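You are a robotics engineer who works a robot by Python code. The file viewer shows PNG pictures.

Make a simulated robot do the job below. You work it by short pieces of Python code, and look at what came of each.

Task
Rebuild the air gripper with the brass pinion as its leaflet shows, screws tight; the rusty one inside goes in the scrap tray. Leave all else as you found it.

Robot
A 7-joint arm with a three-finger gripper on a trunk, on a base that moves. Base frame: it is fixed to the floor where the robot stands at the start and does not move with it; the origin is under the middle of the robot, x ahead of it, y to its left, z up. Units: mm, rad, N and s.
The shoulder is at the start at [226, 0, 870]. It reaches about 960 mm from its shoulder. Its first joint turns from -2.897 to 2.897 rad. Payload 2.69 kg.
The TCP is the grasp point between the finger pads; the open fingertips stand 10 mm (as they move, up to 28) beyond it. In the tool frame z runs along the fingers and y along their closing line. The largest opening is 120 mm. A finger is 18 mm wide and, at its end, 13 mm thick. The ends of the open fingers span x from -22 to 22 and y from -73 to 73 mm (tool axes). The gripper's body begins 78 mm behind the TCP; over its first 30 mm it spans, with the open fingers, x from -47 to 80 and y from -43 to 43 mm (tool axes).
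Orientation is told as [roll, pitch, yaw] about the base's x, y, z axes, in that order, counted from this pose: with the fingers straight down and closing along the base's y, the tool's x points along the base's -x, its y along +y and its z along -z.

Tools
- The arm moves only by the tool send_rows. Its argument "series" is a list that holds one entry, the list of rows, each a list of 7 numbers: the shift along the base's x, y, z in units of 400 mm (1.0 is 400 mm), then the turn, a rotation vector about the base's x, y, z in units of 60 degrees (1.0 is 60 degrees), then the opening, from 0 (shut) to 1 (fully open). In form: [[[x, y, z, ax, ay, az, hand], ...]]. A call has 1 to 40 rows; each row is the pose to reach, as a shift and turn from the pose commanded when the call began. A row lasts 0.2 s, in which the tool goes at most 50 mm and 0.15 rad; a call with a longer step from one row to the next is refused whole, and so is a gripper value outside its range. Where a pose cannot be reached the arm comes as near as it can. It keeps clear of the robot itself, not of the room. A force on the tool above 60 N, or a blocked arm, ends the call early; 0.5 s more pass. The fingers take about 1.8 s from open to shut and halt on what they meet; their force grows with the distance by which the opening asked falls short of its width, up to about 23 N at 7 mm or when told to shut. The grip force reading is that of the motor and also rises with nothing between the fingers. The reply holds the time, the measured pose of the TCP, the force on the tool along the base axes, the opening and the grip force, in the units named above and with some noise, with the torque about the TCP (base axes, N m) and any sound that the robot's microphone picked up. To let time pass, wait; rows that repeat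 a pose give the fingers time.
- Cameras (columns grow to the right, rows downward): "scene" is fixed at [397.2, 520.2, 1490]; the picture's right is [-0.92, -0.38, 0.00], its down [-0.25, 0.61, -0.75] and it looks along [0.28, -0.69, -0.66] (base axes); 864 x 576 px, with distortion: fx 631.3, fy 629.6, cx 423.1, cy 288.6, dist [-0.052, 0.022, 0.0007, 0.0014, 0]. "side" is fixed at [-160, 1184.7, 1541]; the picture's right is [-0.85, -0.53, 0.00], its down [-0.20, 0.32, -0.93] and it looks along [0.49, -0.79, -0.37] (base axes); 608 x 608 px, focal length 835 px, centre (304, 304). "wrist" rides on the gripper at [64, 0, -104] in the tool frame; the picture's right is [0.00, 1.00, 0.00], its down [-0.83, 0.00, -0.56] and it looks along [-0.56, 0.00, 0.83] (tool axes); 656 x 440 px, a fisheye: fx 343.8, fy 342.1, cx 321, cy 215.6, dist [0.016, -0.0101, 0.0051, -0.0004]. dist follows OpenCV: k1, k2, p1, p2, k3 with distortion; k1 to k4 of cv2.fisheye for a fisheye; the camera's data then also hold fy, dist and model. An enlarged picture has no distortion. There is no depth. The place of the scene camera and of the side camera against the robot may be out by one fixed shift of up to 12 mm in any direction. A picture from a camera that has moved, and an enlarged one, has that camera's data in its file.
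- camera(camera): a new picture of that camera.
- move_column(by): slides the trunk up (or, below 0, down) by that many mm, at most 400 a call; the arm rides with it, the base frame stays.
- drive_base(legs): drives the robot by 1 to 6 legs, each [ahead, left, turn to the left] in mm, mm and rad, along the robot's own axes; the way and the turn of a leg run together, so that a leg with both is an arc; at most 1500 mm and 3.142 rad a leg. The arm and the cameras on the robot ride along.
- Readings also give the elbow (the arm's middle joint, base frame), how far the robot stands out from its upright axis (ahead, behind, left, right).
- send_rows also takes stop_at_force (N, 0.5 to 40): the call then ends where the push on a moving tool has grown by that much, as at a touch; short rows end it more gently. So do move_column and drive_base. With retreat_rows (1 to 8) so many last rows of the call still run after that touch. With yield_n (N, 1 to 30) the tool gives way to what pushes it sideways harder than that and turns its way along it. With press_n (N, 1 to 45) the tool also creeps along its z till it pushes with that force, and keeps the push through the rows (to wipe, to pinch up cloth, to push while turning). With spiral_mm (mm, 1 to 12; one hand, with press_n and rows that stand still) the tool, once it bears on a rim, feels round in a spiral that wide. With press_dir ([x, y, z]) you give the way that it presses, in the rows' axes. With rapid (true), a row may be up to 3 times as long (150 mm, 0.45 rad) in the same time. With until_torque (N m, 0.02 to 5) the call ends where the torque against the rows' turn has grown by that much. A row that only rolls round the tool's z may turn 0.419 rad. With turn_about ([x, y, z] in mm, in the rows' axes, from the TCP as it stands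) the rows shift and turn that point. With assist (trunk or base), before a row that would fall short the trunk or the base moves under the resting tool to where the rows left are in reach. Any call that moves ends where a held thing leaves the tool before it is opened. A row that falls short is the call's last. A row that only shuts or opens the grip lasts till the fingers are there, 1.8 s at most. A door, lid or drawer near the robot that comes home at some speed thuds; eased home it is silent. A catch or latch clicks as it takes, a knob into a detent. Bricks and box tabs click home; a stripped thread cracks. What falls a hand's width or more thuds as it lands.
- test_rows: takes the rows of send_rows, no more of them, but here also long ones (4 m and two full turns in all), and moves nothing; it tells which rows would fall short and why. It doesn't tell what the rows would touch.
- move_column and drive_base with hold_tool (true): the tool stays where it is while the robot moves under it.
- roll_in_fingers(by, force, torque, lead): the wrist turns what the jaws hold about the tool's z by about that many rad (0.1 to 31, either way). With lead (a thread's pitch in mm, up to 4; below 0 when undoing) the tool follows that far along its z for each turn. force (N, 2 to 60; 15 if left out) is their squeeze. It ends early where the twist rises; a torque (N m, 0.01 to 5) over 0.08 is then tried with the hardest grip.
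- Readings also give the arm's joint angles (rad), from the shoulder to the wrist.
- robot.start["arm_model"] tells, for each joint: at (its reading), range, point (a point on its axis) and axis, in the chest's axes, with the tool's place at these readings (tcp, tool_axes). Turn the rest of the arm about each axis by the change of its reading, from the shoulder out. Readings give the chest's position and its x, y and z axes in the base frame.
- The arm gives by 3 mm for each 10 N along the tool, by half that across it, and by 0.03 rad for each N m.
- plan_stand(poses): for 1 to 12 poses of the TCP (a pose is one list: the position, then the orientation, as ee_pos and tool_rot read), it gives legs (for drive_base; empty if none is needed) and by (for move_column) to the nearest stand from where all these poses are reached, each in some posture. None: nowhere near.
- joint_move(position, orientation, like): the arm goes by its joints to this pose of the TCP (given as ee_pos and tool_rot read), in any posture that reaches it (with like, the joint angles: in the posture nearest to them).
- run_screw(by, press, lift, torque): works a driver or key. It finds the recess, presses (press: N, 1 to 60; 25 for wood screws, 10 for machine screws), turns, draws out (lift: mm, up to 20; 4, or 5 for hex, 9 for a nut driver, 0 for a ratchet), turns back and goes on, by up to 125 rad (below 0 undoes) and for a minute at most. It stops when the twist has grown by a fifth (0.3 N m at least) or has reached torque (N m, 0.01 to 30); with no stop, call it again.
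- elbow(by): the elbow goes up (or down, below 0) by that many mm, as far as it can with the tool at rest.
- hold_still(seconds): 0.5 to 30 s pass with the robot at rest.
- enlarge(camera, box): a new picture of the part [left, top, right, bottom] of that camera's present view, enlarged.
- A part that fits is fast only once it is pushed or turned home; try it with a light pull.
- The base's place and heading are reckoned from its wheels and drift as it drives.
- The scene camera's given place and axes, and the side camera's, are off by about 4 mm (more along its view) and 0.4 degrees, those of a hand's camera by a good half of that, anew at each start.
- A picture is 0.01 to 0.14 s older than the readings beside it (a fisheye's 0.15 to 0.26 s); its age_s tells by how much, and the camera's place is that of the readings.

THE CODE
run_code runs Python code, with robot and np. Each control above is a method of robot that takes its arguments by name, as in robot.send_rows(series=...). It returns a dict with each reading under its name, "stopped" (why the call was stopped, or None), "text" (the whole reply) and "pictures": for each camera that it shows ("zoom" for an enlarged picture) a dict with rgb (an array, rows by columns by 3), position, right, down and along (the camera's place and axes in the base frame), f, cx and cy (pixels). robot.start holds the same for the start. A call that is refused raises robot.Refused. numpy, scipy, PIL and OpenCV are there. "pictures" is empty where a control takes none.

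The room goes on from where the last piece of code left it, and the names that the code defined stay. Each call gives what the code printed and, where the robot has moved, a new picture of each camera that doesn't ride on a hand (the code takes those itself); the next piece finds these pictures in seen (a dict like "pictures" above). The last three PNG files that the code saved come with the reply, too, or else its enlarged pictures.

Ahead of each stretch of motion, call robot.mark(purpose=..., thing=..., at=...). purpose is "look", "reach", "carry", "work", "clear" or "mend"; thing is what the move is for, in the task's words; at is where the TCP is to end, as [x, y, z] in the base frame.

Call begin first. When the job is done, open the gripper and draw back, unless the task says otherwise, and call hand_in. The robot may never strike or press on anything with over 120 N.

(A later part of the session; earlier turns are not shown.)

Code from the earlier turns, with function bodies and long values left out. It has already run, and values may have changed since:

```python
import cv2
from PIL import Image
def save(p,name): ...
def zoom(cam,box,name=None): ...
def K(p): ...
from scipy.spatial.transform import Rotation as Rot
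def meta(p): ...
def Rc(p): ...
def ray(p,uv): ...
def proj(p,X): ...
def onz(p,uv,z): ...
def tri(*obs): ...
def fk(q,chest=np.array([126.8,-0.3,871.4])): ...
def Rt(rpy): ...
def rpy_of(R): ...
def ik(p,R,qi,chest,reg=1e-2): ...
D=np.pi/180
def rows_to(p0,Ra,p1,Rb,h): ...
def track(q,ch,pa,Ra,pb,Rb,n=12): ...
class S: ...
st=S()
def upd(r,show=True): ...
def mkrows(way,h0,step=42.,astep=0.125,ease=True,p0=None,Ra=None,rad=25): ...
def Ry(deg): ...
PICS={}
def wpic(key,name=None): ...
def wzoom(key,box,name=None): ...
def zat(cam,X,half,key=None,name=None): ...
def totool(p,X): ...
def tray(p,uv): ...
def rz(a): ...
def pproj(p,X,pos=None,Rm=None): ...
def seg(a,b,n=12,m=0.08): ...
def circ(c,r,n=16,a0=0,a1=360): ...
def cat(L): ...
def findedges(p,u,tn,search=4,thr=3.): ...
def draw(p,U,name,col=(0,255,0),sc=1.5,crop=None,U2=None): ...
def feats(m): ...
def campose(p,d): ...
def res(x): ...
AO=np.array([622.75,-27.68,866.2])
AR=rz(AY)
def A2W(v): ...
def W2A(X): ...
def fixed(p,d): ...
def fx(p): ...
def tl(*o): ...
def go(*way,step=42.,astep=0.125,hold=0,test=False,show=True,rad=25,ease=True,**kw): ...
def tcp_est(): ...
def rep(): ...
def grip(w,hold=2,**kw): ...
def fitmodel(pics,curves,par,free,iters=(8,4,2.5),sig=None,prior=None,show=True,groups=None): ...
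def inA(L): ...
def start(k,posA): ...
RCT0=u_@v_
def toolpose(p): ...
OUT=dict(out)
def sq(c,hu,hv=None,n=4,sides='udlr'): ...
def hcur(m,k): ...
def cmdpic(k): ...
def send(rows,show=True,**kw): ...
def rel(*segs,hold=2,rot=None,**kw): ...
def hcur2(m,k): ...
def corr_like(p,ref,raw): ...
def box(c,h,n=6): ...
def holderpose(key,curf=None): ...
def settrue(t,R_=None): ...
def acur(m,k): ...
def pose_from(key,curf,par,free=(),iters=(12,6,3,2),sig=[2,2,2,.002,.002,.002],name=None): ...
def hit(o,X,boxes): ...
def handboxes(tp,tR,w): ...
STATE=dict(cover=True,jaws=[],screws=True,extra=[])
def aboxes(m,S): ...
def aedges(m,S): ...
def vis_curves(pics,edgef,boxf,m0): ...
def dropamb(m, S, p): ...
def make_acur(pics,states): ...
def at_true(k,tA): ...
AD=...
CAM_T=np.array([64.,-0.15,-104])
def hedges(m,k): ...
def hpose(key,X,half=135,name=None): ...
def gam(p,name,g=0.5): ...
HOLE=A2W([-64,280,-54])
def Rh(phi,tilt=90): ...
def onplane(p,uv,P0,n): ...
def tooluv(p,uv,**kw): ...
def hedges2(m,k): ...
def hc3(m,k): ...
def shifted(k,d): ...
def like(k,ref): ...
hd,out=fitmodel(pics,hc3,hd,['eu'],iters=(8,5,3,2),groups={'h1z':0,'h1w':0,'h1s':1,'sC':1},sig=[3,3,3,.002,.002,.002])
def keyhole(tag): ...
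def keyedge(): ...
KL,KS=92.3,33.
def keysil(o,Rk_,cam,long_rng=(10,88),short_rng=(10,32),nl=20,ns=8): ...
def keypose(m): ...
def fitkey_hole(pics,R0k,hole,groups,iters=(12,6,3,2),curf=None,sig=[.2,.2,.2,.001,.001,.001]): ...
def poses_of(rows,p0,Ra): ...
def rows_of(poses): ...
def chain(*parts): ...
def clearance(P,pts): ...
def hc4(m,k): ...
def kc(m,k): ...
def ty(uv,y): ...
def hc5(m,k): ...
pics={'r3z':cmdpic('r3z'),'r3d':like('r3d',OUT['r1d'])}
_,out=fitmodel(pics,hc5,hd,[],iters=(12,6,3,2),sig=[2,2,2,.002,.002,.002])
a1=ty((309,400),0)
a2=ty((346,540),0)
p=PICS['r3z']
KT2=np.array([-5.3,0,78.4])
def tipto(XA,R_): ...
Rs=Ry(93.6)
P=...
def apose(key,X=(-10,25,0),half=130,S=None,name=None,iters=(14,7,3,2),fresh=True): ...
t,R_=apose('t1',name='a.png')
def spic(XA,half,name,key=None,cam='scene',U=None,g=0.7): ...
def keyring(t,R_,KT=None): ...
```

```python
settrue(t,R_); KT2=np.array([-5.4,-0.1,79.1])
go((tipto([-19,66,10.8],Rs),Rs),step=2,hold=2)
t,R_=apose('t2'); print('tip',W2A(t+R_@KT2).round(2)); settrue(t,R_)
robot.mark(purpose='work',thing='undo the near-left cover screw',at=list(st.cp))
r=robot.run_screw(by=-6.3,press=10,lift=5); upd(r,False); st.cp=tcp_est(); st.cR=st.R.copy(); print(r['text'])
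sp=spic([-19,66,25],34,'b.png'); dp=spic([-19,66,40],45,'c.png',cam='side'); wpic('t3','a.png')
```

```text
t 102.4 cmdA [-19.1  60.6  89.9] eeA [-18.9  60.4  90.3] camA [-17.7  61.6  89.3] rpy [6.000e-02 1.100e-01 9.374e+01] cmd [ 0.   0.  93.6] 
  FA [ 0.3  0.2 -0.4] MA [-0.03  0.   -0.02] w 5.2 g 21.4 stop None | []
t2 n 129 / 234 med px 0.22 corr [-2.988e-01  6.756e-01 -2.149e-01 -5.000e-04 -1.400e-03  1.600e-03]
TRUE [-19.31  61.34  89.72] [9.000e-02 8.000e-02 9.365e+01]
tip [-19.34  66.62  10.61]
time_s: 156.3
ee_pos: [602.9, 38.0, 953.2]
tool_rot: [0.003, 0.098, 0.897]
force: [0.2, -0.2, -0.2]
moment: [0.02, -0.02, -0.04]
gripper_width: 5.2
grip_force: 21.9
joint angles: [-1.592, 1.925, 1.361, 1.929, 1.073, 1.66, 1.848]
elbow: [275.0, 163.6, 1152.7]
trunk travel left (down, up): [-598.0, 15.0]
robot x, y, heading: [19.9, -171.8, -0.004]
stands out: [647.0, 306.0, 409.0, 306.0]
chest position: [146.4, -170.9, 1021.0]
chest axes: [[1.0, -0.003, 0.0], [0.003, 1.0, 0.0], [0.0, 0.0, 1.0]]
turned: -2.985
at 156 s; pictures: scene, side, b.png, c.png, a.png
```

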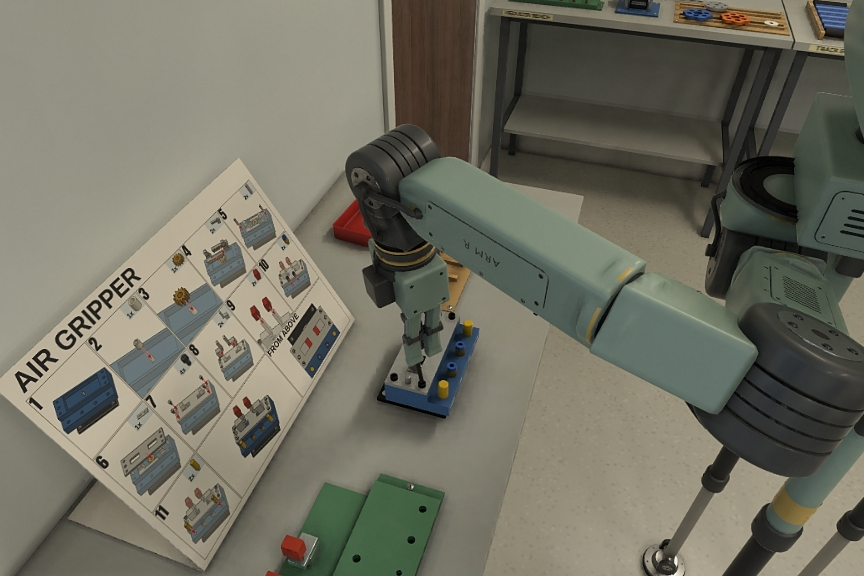

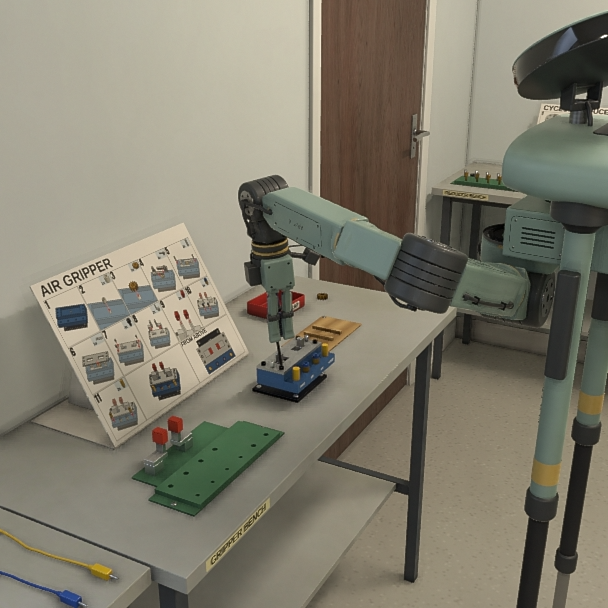

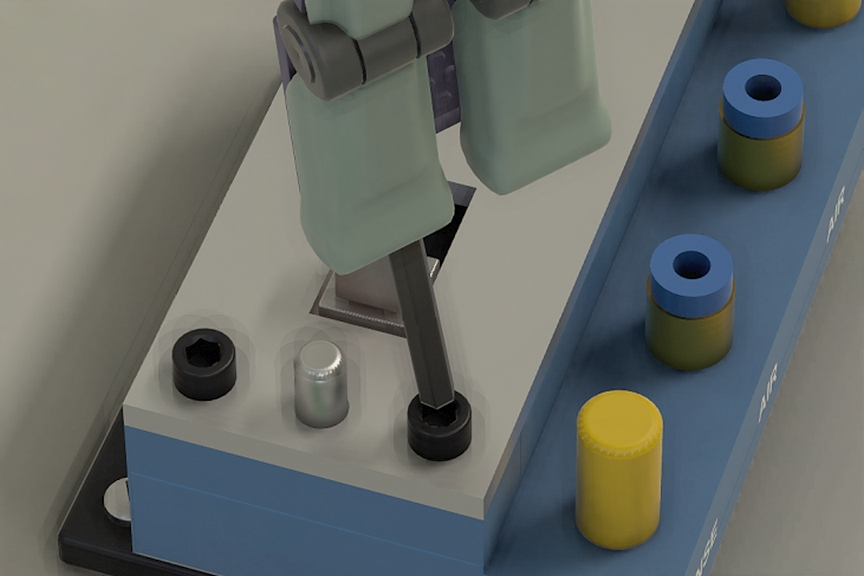

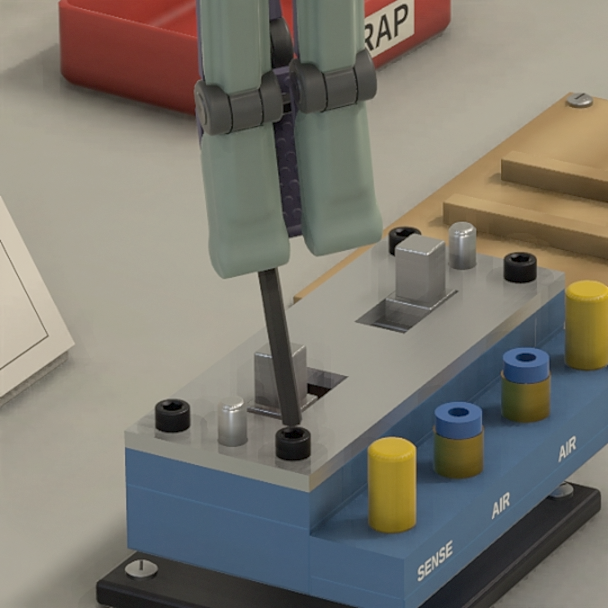

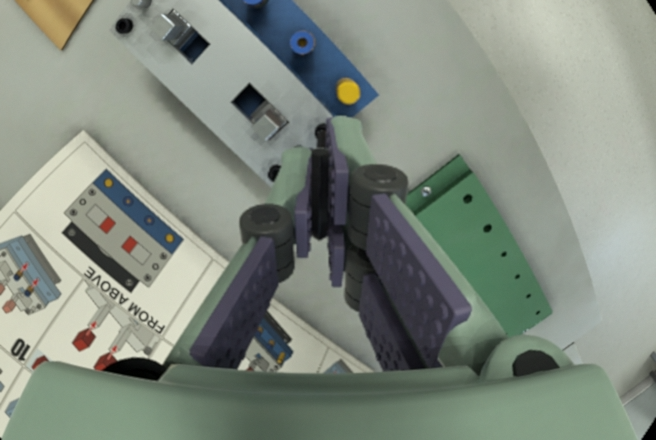

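```python
t,R_=apose('t4',X=(-15,35,0),name='a.png'); settrue(t,R_)
PICS['t4s']=sp=fx(zat('scene',A2W([-10,62,25]),30)); PICS['t4d']=dp=fx(zat('side',A2W([-10,62,35]),40))
pics={'t4s':sp,'t4d':dp}
for k in pics: pics[k].pop('w',None)
_,o2=fitmodel(pics,make_acur(pics,{k:STATE for k in pics}),AD,[],iters=(5,3,2),sig=[1,1,1,.0005,.0005,.0005])
sp,dp=o2['t4s'],o2['t4d']
def keyline(t,R_,KT): return np.array([t+R_@(KT-[0,0,s_]) for s_ in np.linspace(0,50,11)])
for p,nm in((sp,'b.png'),(dp,'c.png')):
    q=dict(p); q['rgb']=(255*(np.asarray(p['rgb'])/255.)**0.6)
    draw(q,pproj(p,inA([circ([-19,66,6],5,16),circ([19,66,6],5,16)])[0]),nm,U2=pproj(p,keyline(t,R_,KT2)))
p=zat('wrist',t+R_@[10,0,0],60,'t4k'); print('short end',tooluv(p,pproj(cmdpic('t4k'),t+R_@[28,0,-14])[0],z=-14))
```

```text
t4 n 132 / 188 med px 0.09 corr [-8.130e-02  9.713e-01 -7.652e-01 -1.000e-04  1.000e-03  2.300e-03]
TRUE [-14.95  68.14  85.8 ] [ 0.06  5.57 51.26]
t4s n 96 / 231 med px 0.14 corr [-4.610e-02  1.173e-01  1.373e-01  0.000e+00  1.000e-04 -1.000e-04]
t4d n 173 / 219 med px 0.13 corr [ 1.142e-01 -1.989e-01  1.899e-01 -1.000e-04 -1.000e-04 -1.000e-04]
short end [ 28.02876638   0.20411704 -14.        ]
at 156 s; pictures: a.png, b.png, c.png
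```

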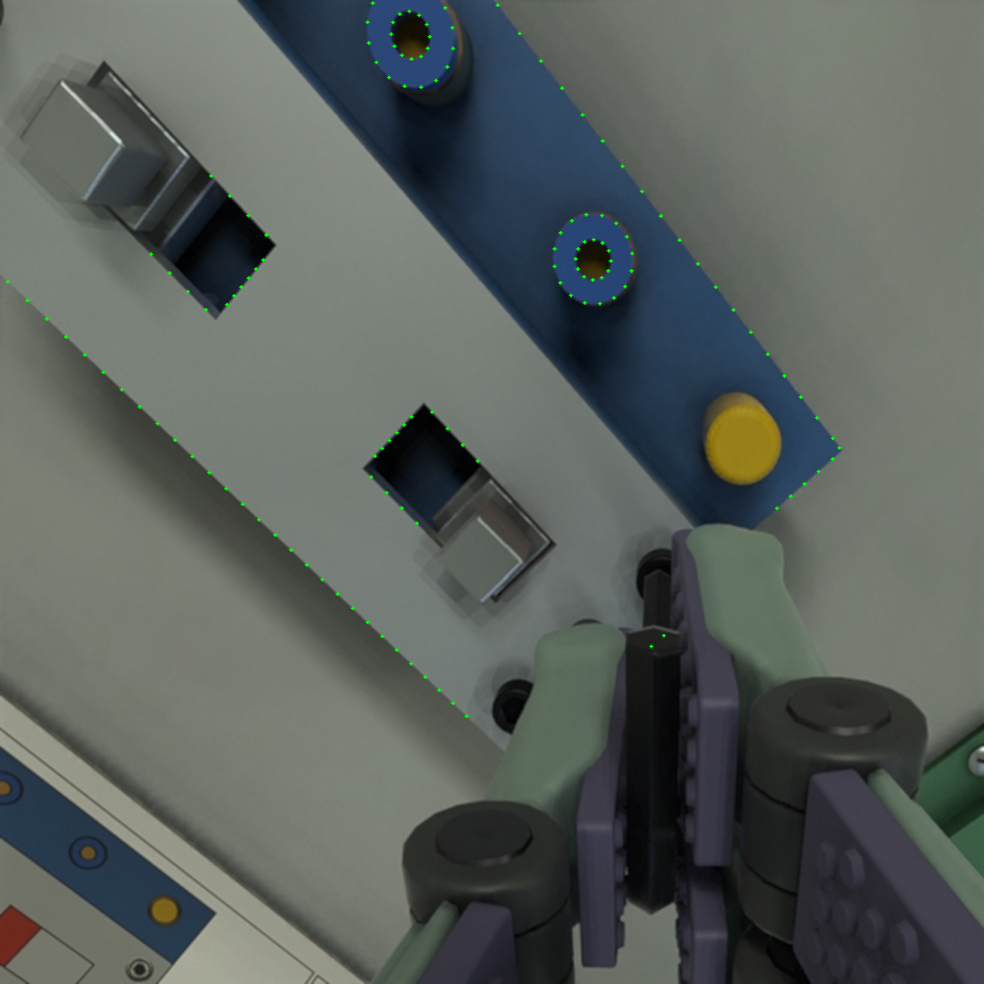

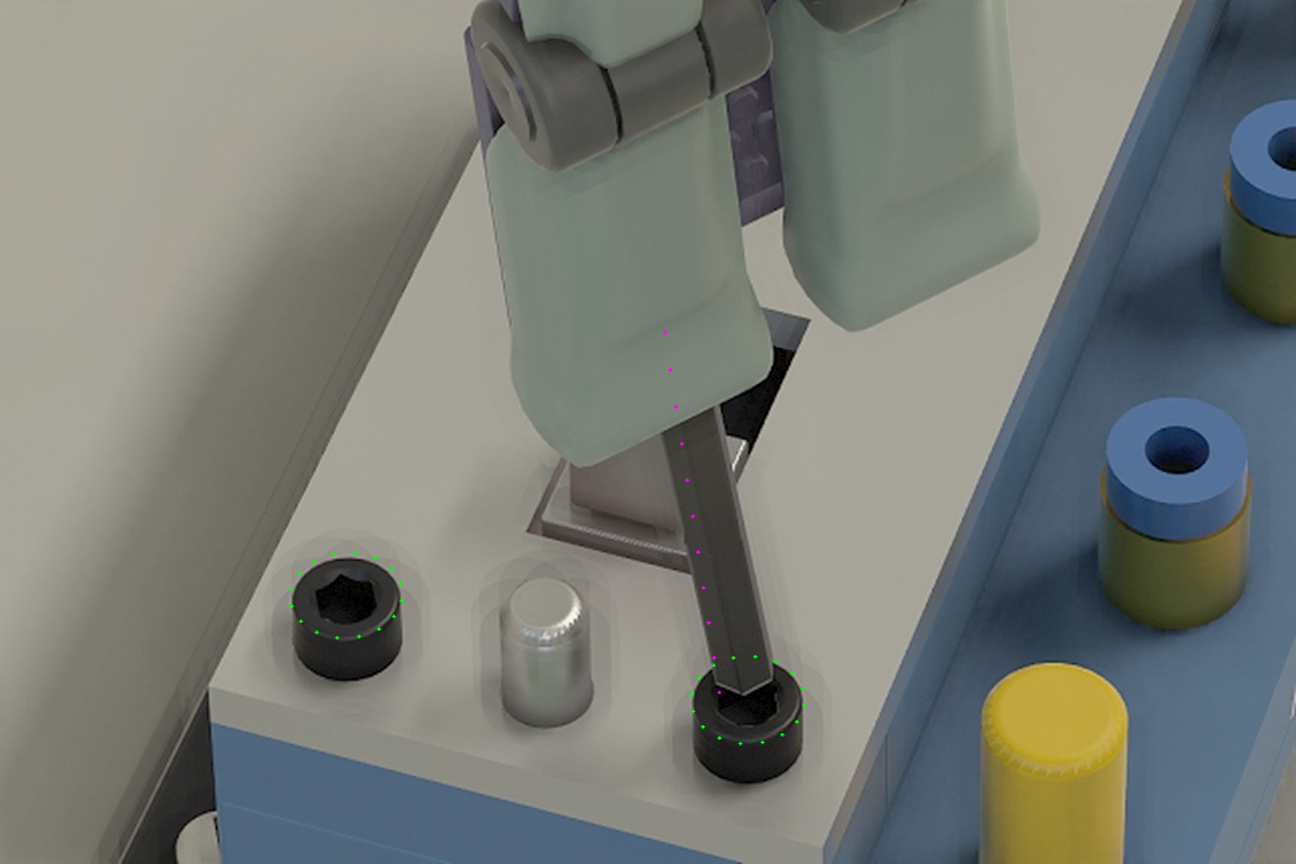

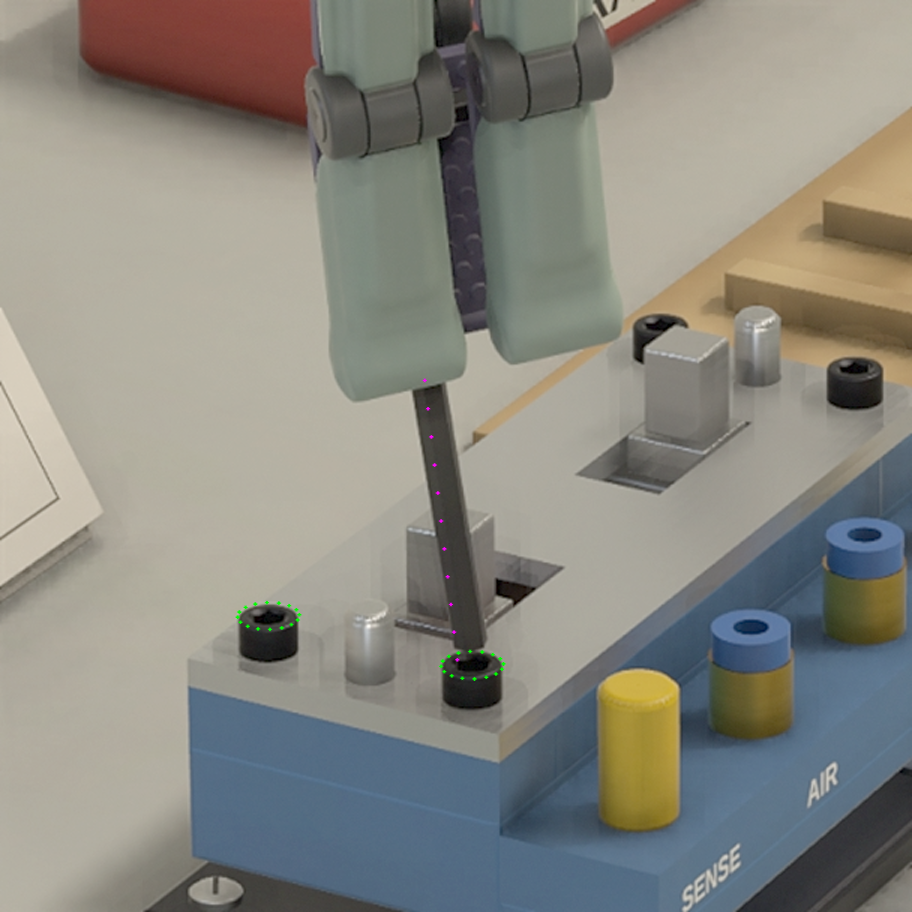

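```python
KL=93.
def keyinhand(m,t,R_,sgn=1):
    Rk_=Rot.from_rotvec([m['kb'],m['ka'],0]).as_matrix()@(np.eye(3) if sgn>0 else rz(np.pi))
    return t+R_@np.array([m['kx'],m['ky'],m['kz']]),R_@Rk_
def hexend(o,Rk_,cam,end):
    """edges of an end face that lie on the outline or between lit faces"""
    if end=='tip': c0=np.array([0,0,KL]); e1=np.array([1.,0,0]); ax=np.array([0,0,1.])
    else: c0=np.array([KS,0,0]); e1=np.array([0,0,1.]); ax=np.array([1.,0,0])
    e2=np.array([0,1.,0]); c=Rk_.T@(cam-o)-c0; L=[]
    V=[2.8*(np.cos(i*np.pi/3)*e1+np.sin(i*np.pi/3)*e2) for i in range(7)]
    for i in range(6):
        n=(V[i]+V[i+1]); n/=np.linalg.norm(n); f=n@c/np.linalg.norm(c)
        if (ax@c<0 and f>0.15) or (ax@c>0 and f<-0.15): L.append(seg(c0+V[i],c0+V[i+1],4,.25))
    X,T=cat(L); return X@Rk_.T+o,T@Rk_.T
def fit_inhand(pics,t,R_,m0,sgn=1,iters=(10,5,3,2),lr=(48,88)):
    def cur(m,k):
        o,Rk_=keyinhand(m,t,R_,sgn); cam=pics[k]['position']; o0,Rk0=keyinhand(m0,t,R_,sgn)
        camk=o+Rk_@(Rk0.T@(cam-o0))
        if cam[2]<1400: return hexend(o,Rk_,camk,'short') if sgn>0 else cat([hexend(o,Rk_,camk,'tip'),keysil(o,Rk_,camk,long_rng=(55,90),ns=0,nl=8)])
        return cat([keysil(o,Rk_,camk,long_rng=lr,ns=0,nl=12),hexend(o,Rk_,camk,'tip')])
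    m,out=fitmodel(pics,cur,m0,['kx','ky','kz','ka','kb'],iters=iters,groups={k:(0 if pics[k]['position'][2]<1400 else -1) for k in pics} if any(p['position'][2]<1400 for p in pics.values()) else None,sig=[.01,.01,.01,1e-5,1e-5,1e-5],prior={'ky':(0,.1),'kb':(0,.003)})
    o,Rk_=keyinhand(m,np.zeros(3),np.eye(3),sgn); print('corner',o.round(2),'tip',(o+KL*Rk_[:,2]).round(2),'angle',m['ka']/D); return m,out
pk=dict(PICS['t4k']); pk['position']=t+R_@CAM_T; pk['right'],pk['down'],pk['along']=(R_@RCT0).T
KH=dict(kx=-5.8,ky=0,kz=-16,ka=2*D,kb=0)
KH,o3=fit_inhand({'w':pk,'s':sp,'d':dp},t,R_,KH)
for k,nm in (('w','a.png'),('s','b.png')):
    q=dict(o3[k]); q['rgb']=(255*(np.asarray(q['rgb'])/255.)**0.6); draw(q,q['U'],nm)
gam(zat('scene',A2W([-19,66,6]),12),'c.png',0.45)
```

```text
w n 8 / 8 med px 0.74 corr [ 0.0014  0.001   0.0005 -0.      0.      0.    ]
s n 26 / 32 med px 0.43 corr 
d n 35 / 36 med px 0.74 corr 
{'kx': -6.266, 'ky': 0.019, 'kz': -15.567, 'ka': 0.035, 'kb': -0.001}
corner [ -6.27   0.02 -15.57] tip [-3.    0.15 77.38] angle 2.0141937519762285
at 156 s; pictures: a.png, b.png, c.png
```

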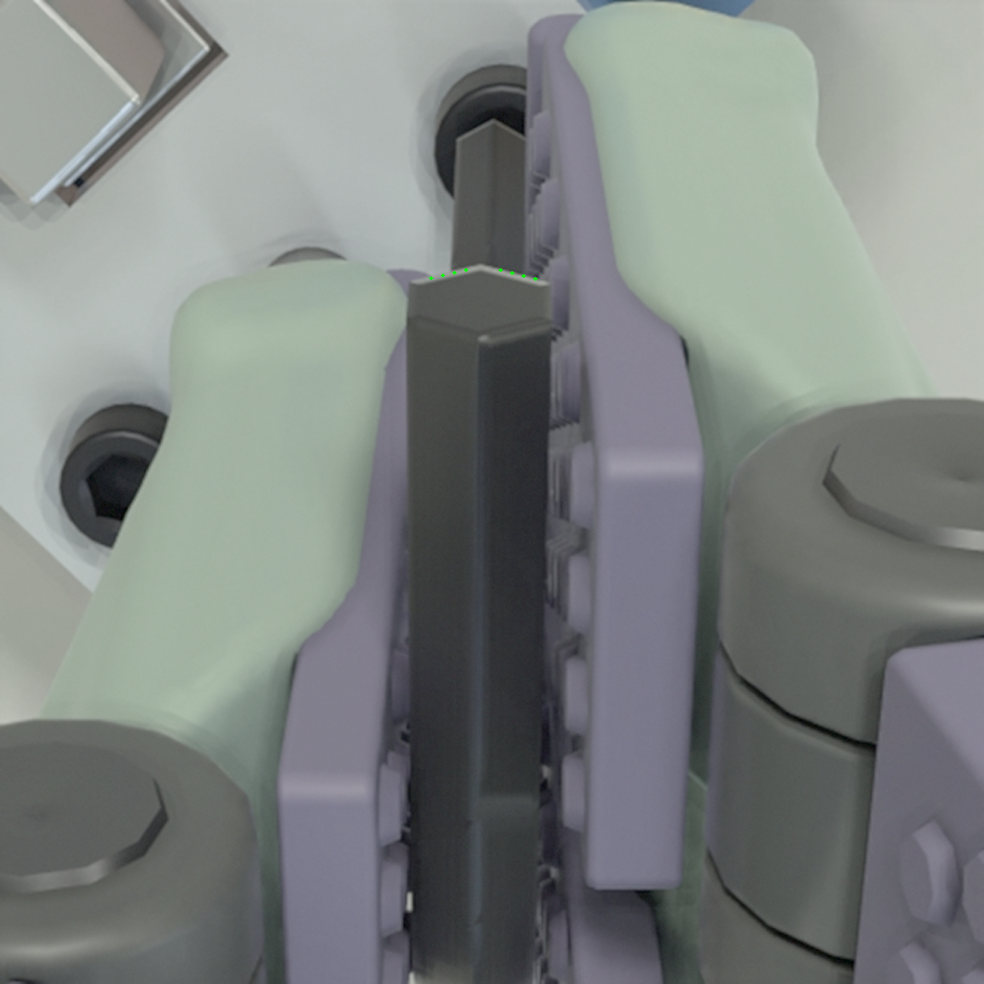

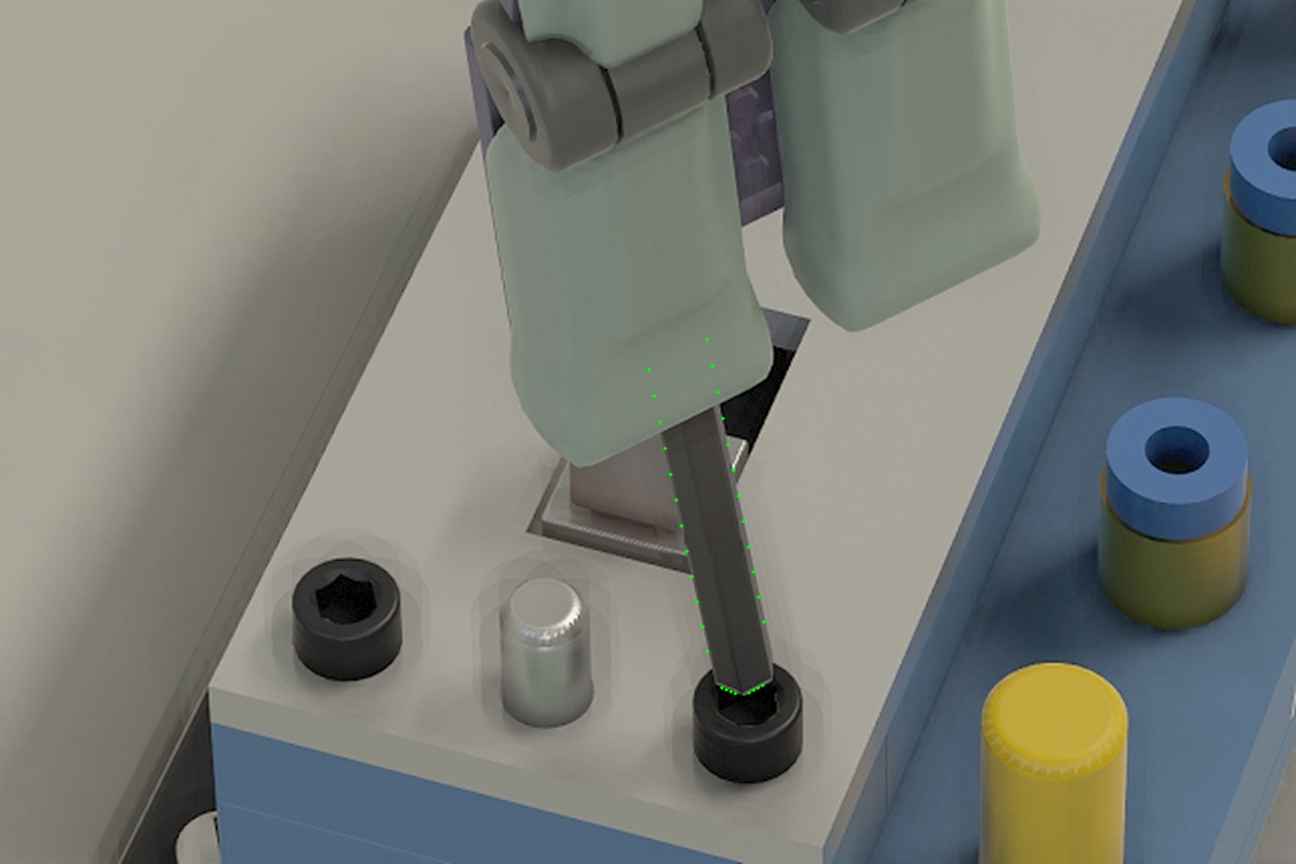

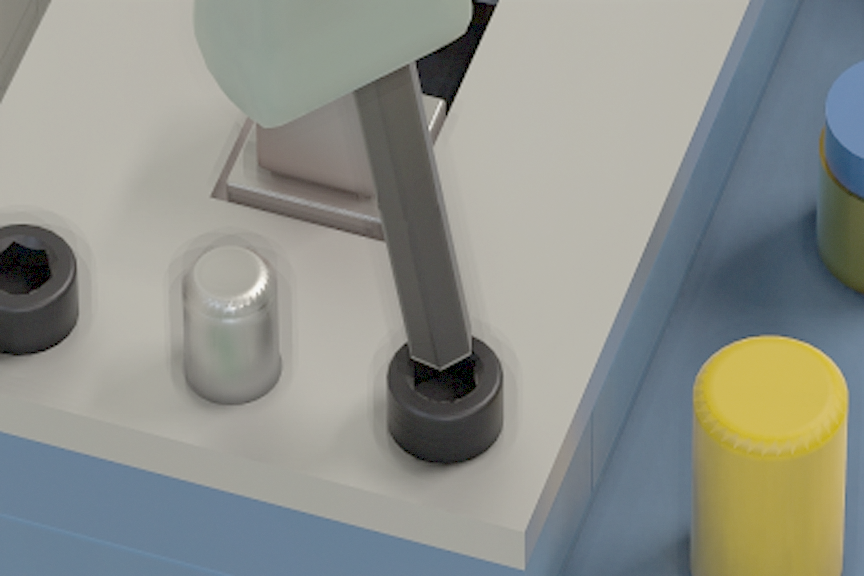

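```python
CAM_N=np.array([64.,0,-104]); dT=np.array([1.3,0,-1.3]); CAM_T=CAM_T-dT
def tcp_est():
    p=robot.camera(camera='wrist')['pictures']['wrist']; st.pc=p['position']-st.R@CAM_N
    return (st.pc+st.p)/2
t,R_=toolpose(OUT['t4']); settrue(t,R_)
KH['kx']-=dT[0]; KH['kz']-=dT[2]; KSGN=1
def keyT():
    o,Rk_=keyinhand(KH,np.zeros(3),np.eye(3),KSGN); return o+KL*Rk_[:,2],Rk_@(np.eye(3) if KSGN>0 else rz(np.pi))
def keyat(XA,yaw):
    KT_,Rk_=keyT(); R_=Ry(yaw)@Rk_.T; return A2W(XA)-R_@KT_,R_
def tipnow(): return W2A(st.cp+st.cR@keyT()[0])
def hexcur(c,ph,r=2.95,n=3):
    V=[np.array(c)+r*np.array([np.cos((ph+60*i)*D),np.sin((ph+60*i)*D),0]) for i in range(7)]
    return [seg(V[i],V[i+1],n,.25) for i in range(6)]
def topview(p,c,half=7,res=20,g=0.45):
    s_=np.linspace(-half,half,2*half*res); U,V=np.meshgrid(-s_,s_)  # picture right = -u, down = +v
    X=np.c_[U.ravel()+c[0],V.ravel()+c[1],np.full(U.size,c[2])]@AR.T+AO; uv=pproj(p,X).astype(np.float32)
    im=cv2.remap(np.asarray(p['rgb']).astype(np.uint8),uv[:,0].reshape(U.shape),uv[:,1].reshape(U.shape),cv2.INTER_CUBIC)
    return (255*(im/255.)**g).astype(np.uint8)
w2f=like('w2f',OUT['w2z'])
Image.fromarray(np.hstack([topview(w2f,[19,66,5.8]),topview(w2f,[-19,66,5.8]),topview(OUT['w10z'],[19,-66,5.8]),topview(OUT['w10z'],[-19,-66,5.8]),topview(sp,[-19,66,5.8])])).save('a.png')
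print(tipnow())
robot.mark(purpose='mend',thing='set the hex key upright over the near-left screw',at=list(keyat([-19,66,8],33.6)[0]))
go(keyat([-19,66,9],42),keyat([-19,66,7.8],33.6),step=5,astep=0.08,hold=2)
t,R_=apose('t5',X=(-15,35,0)); settrue(t,R_); print('tip',tipnow().round(2))
sp=spic([-19,66,10],14,'b.png',g=0.45)
```

```text
[-18.16473891  64.95367305   8.50715194]
t 158.2 cmdA [-25.1  62.4  86.3] eeA [-25.5  64.2  86.1] camA [-24.   64.4  86.5] rpy [-0.11 -1.83 33.52] cmd [-0.08 -2.01 33.6 ] 
  FA [-0.2  0.  -0.2] MA [-0.02 -0.02 -0.01] w 5.2 g 21.3 stop None | []
t5 n 144 / 192 med px 0.12 corr [-0.2085  0.0806  0.7598  0.0008  0.0039 -0.0051]
TRUE [-25.31  62.76  87.09] [-0.1  -1.89 33.66]
tip [-19.35  66.23   8.59]
at 158 s; pictures: scene, side, a.png, b.png
```

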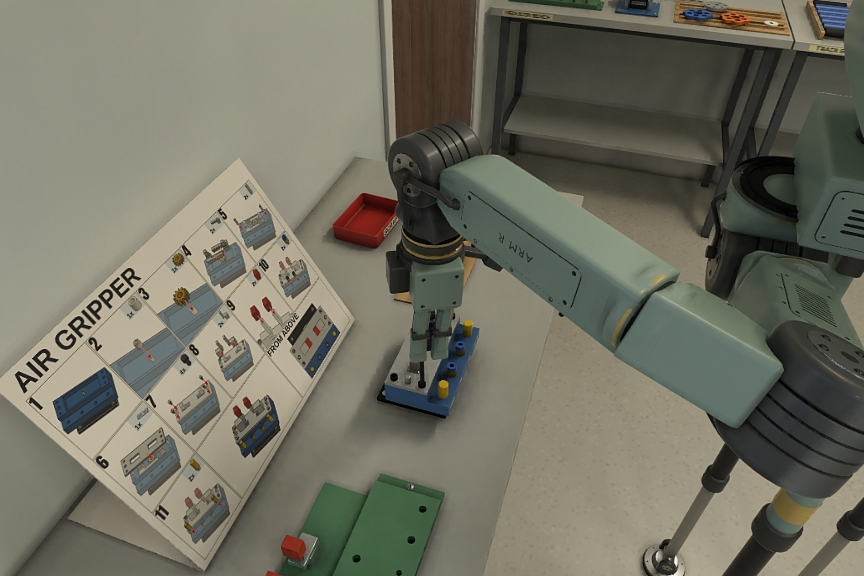

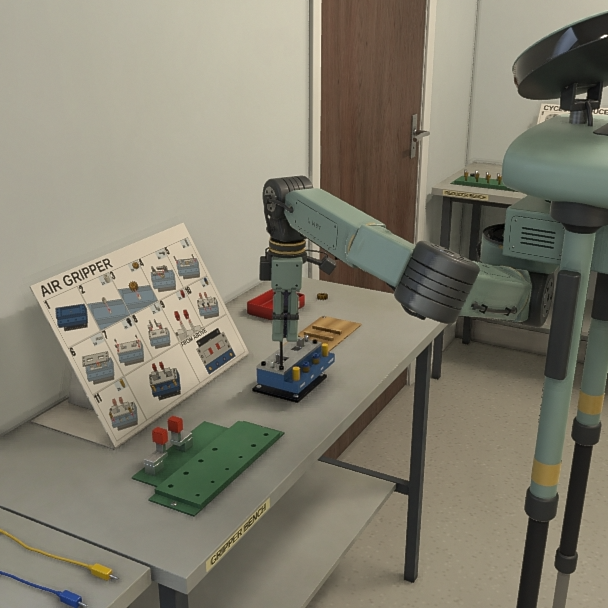

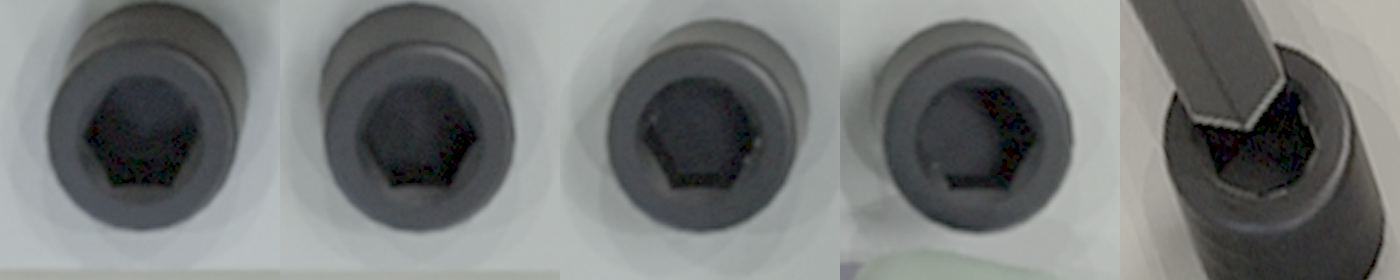

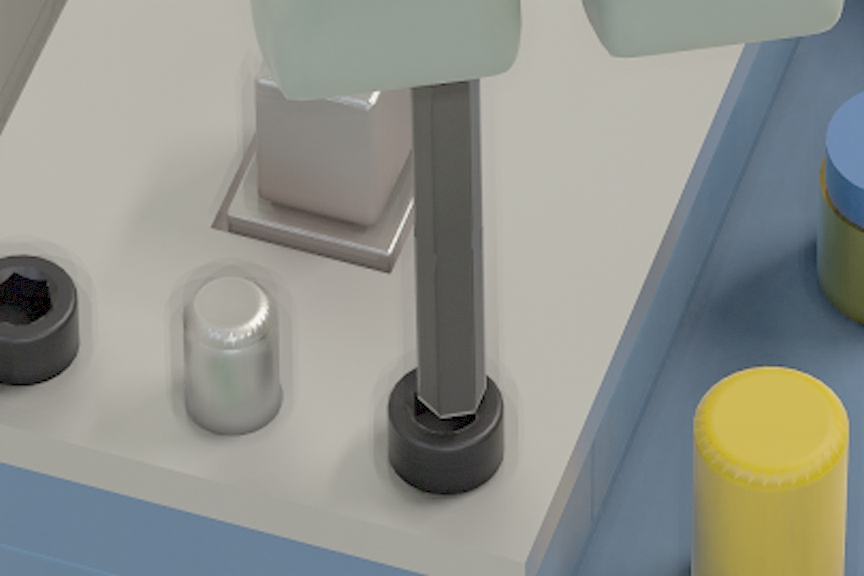

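```python
robot.mark(purpose='work',thing='undo the near-left cover screw',at=list(keyat([-19,66,3],49)[0]))
def keyrows(steps,h=0):
    return rows_of([(*keyat(XA,yaw),h) for XA,yaw in steps])
c=np.array([-18.9,66,0.]); Z=lambda z:np.array([0,0,z])
send(keyrows([(c+Z(8),41),(c+Z(7.3),49)]+[(c+Z(z),49) for z in np.arange(6.5,0,-0.7)]),stop_at_force=4)
t,R_=apose('t6',X=(-15,35,0)); settrue(t,R_); print('tip',tipnow().round(2))
sp=spic([-19,66,10],14,'b.png',g=0.45)
```

```text
t 161.2 cmdA [-21.8  62.4  80.9] eeA [-22.3  62.7  81.3] camA [-21.3  62.1  80.4] rpy [ 0.   -1.83 48.99] cmd [ 0.   -1.83 48.99] 
  FA [ 0.7 -0.6  0.8] MA [-0.04 -0.04  0.02] w 5.2 g 21.6 stop stopped in row 12: the force on the tool changed by as much as was asked; the commanded pose now lies on the row's line, as far along as the tool got | ["stopped in row 12: the force on the tool changed by as much as was asked; the commanded pose now lies on the row's line, as far along as the tool got"]
t6 n 130 / 199 med px 0.09 corr [-1.6811e+00 -9.0020e-01  4.8620e-01  5.0000e-04 -3.0000e-04  9.0000e-04]
TRUE [-23.45  61.29  81.21] [-1.000e-02 -1.730e+00  4.875e+01]
tip [-18.84  66.13   2.7 ]
at 161 s; pictures: scene, side, b.png
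```

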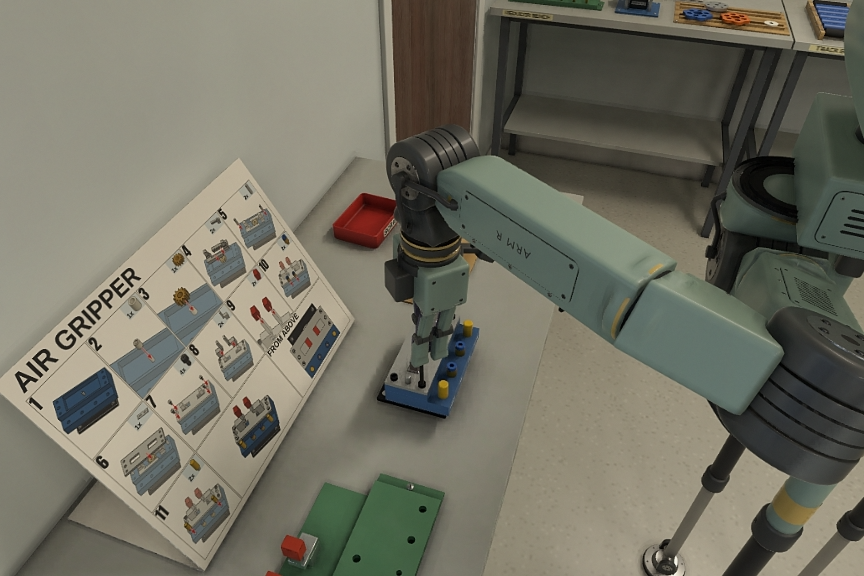

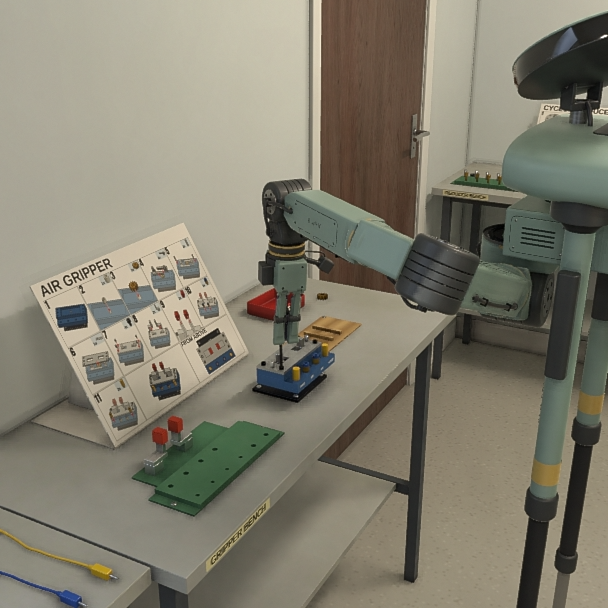

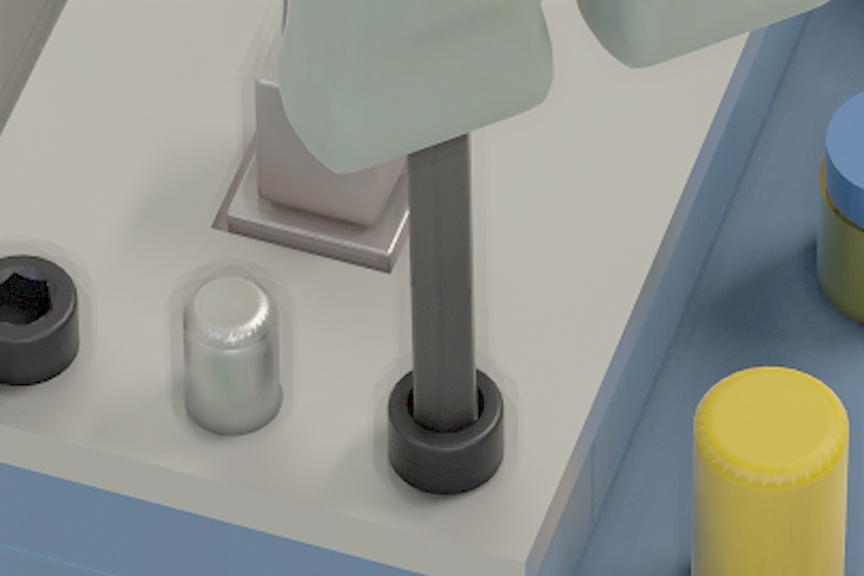

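```python
st.yaw=48.8
def turn(dy,c,z0,pitch=1.0,stepdeg=8.4,hold=2,**kw):
    n=int(np.ceil(abs(dy)/stepdeg)); y0=st.yaw
    rows=keyrows([(np.r_[c[:2],z0+pitch*dy*i/n/360],y0+dy*i/n) for i in range(1,n+1)])
    # rotation vectors may pass 180 degrees: keep them unwrapped
    return rows
def tw():
    r=st.r; F=np.array(r.get('mean force',st.F)); KT_=st.R@keyT()[0]/1000
    Mt=st.M-np.cross(KT_,F); print('   yaw',round(st.yaw,1),'F_A',(AR.T@F).round(1),'M at tip',(AR.T@Mt).round(2),'w',st.w,'q7',st.q[6],st.r['stopped'] or '')
c=np.array([-18.9,66.05,0.]); z=2.4
for i in range(4):
    rows=turn(60,c,z); send(rows+[rows[-1]]*2,show=False); st.yaw+=60; z+=1/6; tw()
    t,R_=apose('t7_%d'%i,X=(-15,50,0),half=140); print('   tip',W2A(t+R_@keyT()[0]).round(2))
sp=spic([-19,66,20],24,'b.png',g=0.45); draw(OUT['t7_3'],OUT['t7_3']['U'],'a.png')
```

```text
yaw 108.8 F_A [-0.1  0.4  0.1] M at tip [ 0.   -0.04  0.  ] w 5.2 q7 0.74 
t7_0 n 138 / 231 med px 0.16 corr [-7.834e-01  3.324e-01  3.990e-01  5.000e-04 -2.000e-03  5.500e-03]
TRUE [-17.32  59.53  81.31] [  0.13  -2.23 108.85]
   tip [-19.57  66.53   2.86]
   yaw 168.8 F_A [ 0.6 -0.8 -0.5] M at tip [-0.   -0.02 -0.02] w 5.2 q7 -0.26 
t7_1 n 150 / 196 med px 0.15 corr [-1.0082 -0.2922 -0.0505 -0.0014 -0.0024  0.0078]
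TRUE [-13.19  64.46  81.29] [ 5.0000e-02 -2.1800e+00  1.6865e+02]
   tip [-20.28  66.13   2.83]
   yaw 228.8 F_A [ 0.1 -1.   0.1] M at tip [-0.02  0.04 -0.02] w 5.2 q7 -1.258 
t7_2 n 97 / 99 med px 0.36 corr [-1.4813e+00  6.5347e+00 -2.4535e+00  3.2900e-02  1.6000e-03  2.5000e-03]
TRUE [-15.2   74.64  80.54] [   1.29   -3.74 -131.11]
   tip [-20.46  66.6    2.34]
   yaw 288.8 F_A [ 0.5 -0.   0.3] M at tip [ 0.03 -0.01 -0.03] w 5.2 q7 -2.311 
t7_3 n 54 / 60 med px 0.16 corr [-3.629e-01 -1.095e-01  1.555e-01  1.000e-04  5.000e-04  6.500e-03]
TRUE [-21.44  72.45  81.86] [  0.16  -2.25 -71.46]
   tip [-19.18  65.41   3.41]
at 170 s; pictures: scene, side, b.png, a.png
```

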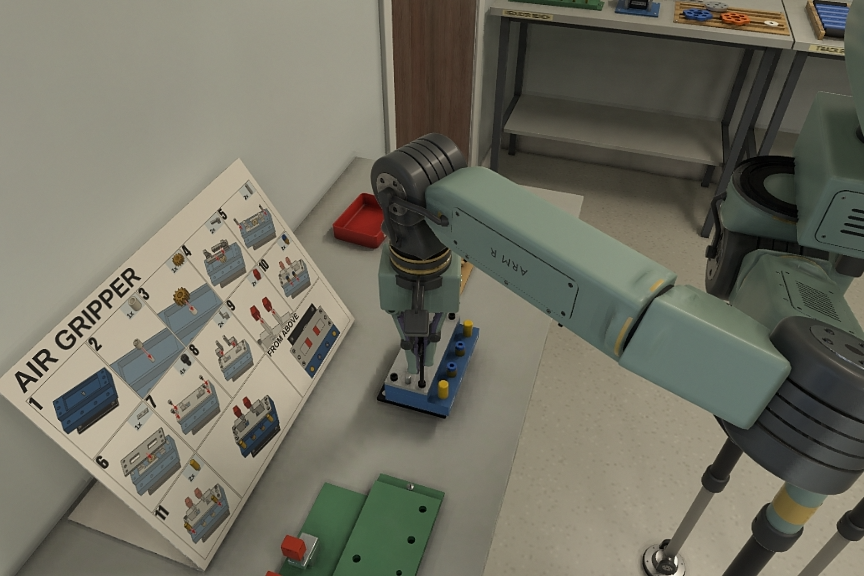

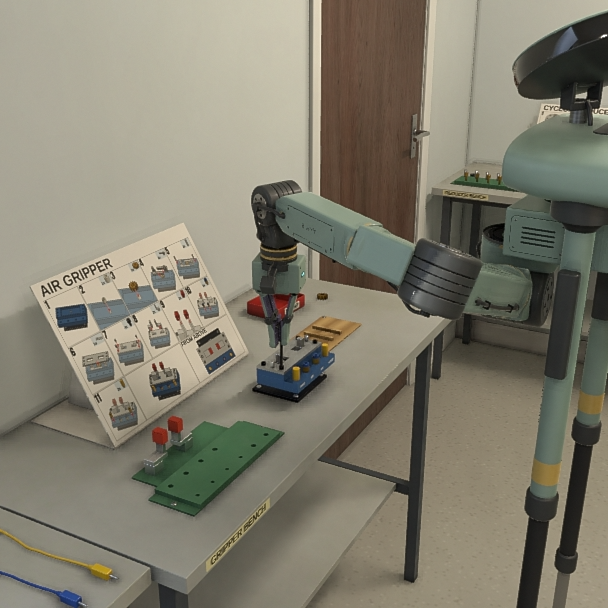

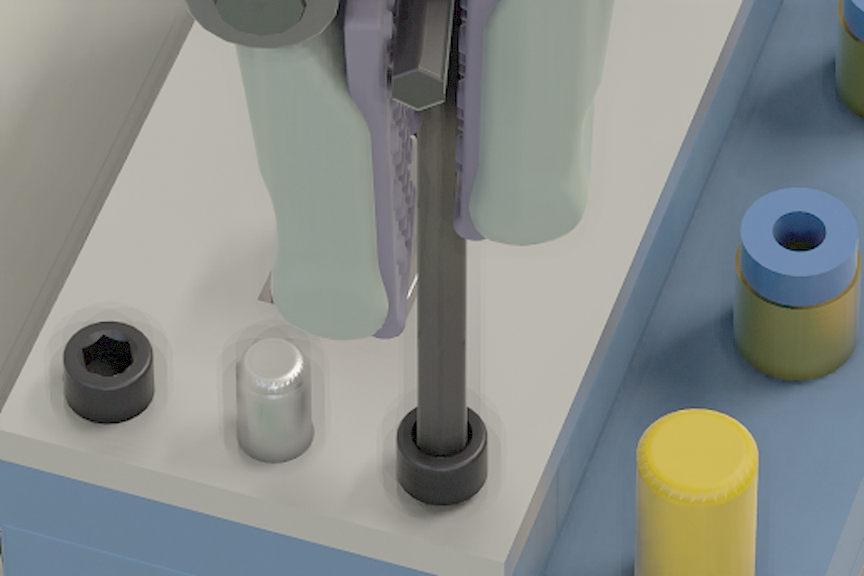

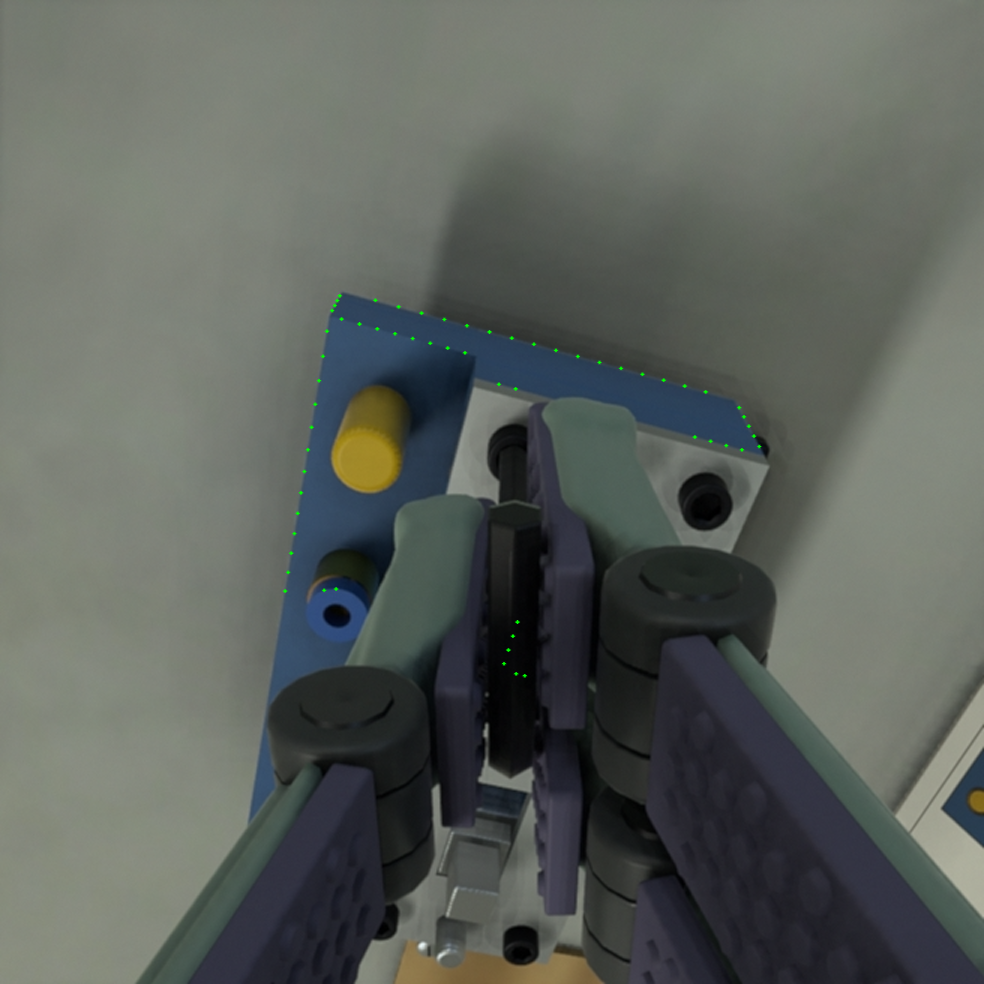

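```python
SCN=o2['t4s']; SID=o2['t4d']
def cal(p):
    ref=SID if p['position'][2]>1520 else SCN
    q=dict(p); q.pop('w',None); q['position']=ref['position'].copy(); q['right'],q['down'],q['along']=Rc(ref); return q
def headh(c,h0,name=None,cam='scene'):
    p=cal(zat(cam,A2W([c[0],c[1],h0+3]),16 if cam=='scene' else 26)); v=W2A(p['position'])-[c[0],c[1],0]; a0=np.arctan2(v[1],v[0])/D
    def cur(m,k):
        cc=np.array([c[0]+m['du']*np.cos((a0+90)*D),c[1]+m['du']*np.sin((a0+90)*D),m['h']]); L=[circ(cc+[0,0,0.1],4.9,8,a0+25,a0+80),circ(cc+[0,0,0.1],4.9,8,a0-80,a0-25),circ(cc+[0,0,5.6],4.9,4,a0+100,a0+135),circ(cc+[0,0,5.6],4.9,4,a0-135,a0-100)]
        return inA(L)
    m,o=fitmodel({'k':p},cur,dict(h=h0,du=0.),['h','du'],iters=(8,4,2),groups={'k':0},sig=[.001]*3+[1e-6]*3,show=False)
    if name: q=dict(o['k']); q['rgb']=255*(np.asarray(q['rgb'])/255.)**0.5; draw(q,q['U'],name,sc=1)
    return round(m['h'],2),round(m['du'],2)
print('ref',headh([19,66],0),'this',headh([-19,66],1))
def ease(n):
    v=np.ones(n); v[0]=v[-1]=0.55; return np.cumsum(v)/v.sum()
def back(c,z,dy,lift=5.5,zin=None):
    y0=st.yaw; zin=z if zin is None else zin; P=lambda zz:np.r_[c[:2],zz]
    n=int(np.ceil(abs(dy)/24+0.9))
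    steps=[(P(z+lift*0.55),y0+np.sign(dy)*2),(P(z+lift),y0+np.sign(dy)*2),(P(z+lift),y0+np.sign(dy)*2)]+[(P(z+lift),y0+dy*s_) for s_ in ease(n)]+[(P(z+lift),y0+dy)]+[(P(z+lift+(zin-z-lift)*s_),y0+dy) for s_ in (.3,.55,.8,1,1,1)]
    send(keyrows(steps),show=False,rapid=True); st.yaw=y0+dy; tw()
def fwd(c,z,dy,pitch=1.0,deg=17):
    y0=st.yaw; n=int(np.ceil(abs(dy)/deg+0.9))
    steps=[(np.r_[c[:2],z+pitch*dy*s_/360],y0+dy*s_) for s_ in ease(n)]
    send(keyrows(steps+[steps[-1]]*2),show=False,rapid=True); st.yaw=y0+dy; tw(); return z+pitch*dy/360
print(z,tipnow())
back(c,z,-303)
print(headh([-19,66],1,'a.png'))
```

```text
ref (np.float64(-0.34), np.float64(-0.06)) this (np.float64(0.73), np.float64(-0.05))
3.066666666666666 [-18.90287092  66.04713847   3.06121154]
   yaw -14.2 F_A [ 0.1 -0.2 -0.1] M at tip [0.01 0.01 0.03] w 5.2 q7 2.864 
(np.float64(0.74), np.float64(-0.06))
at 175 s; pictures: scene, side, a.png
```

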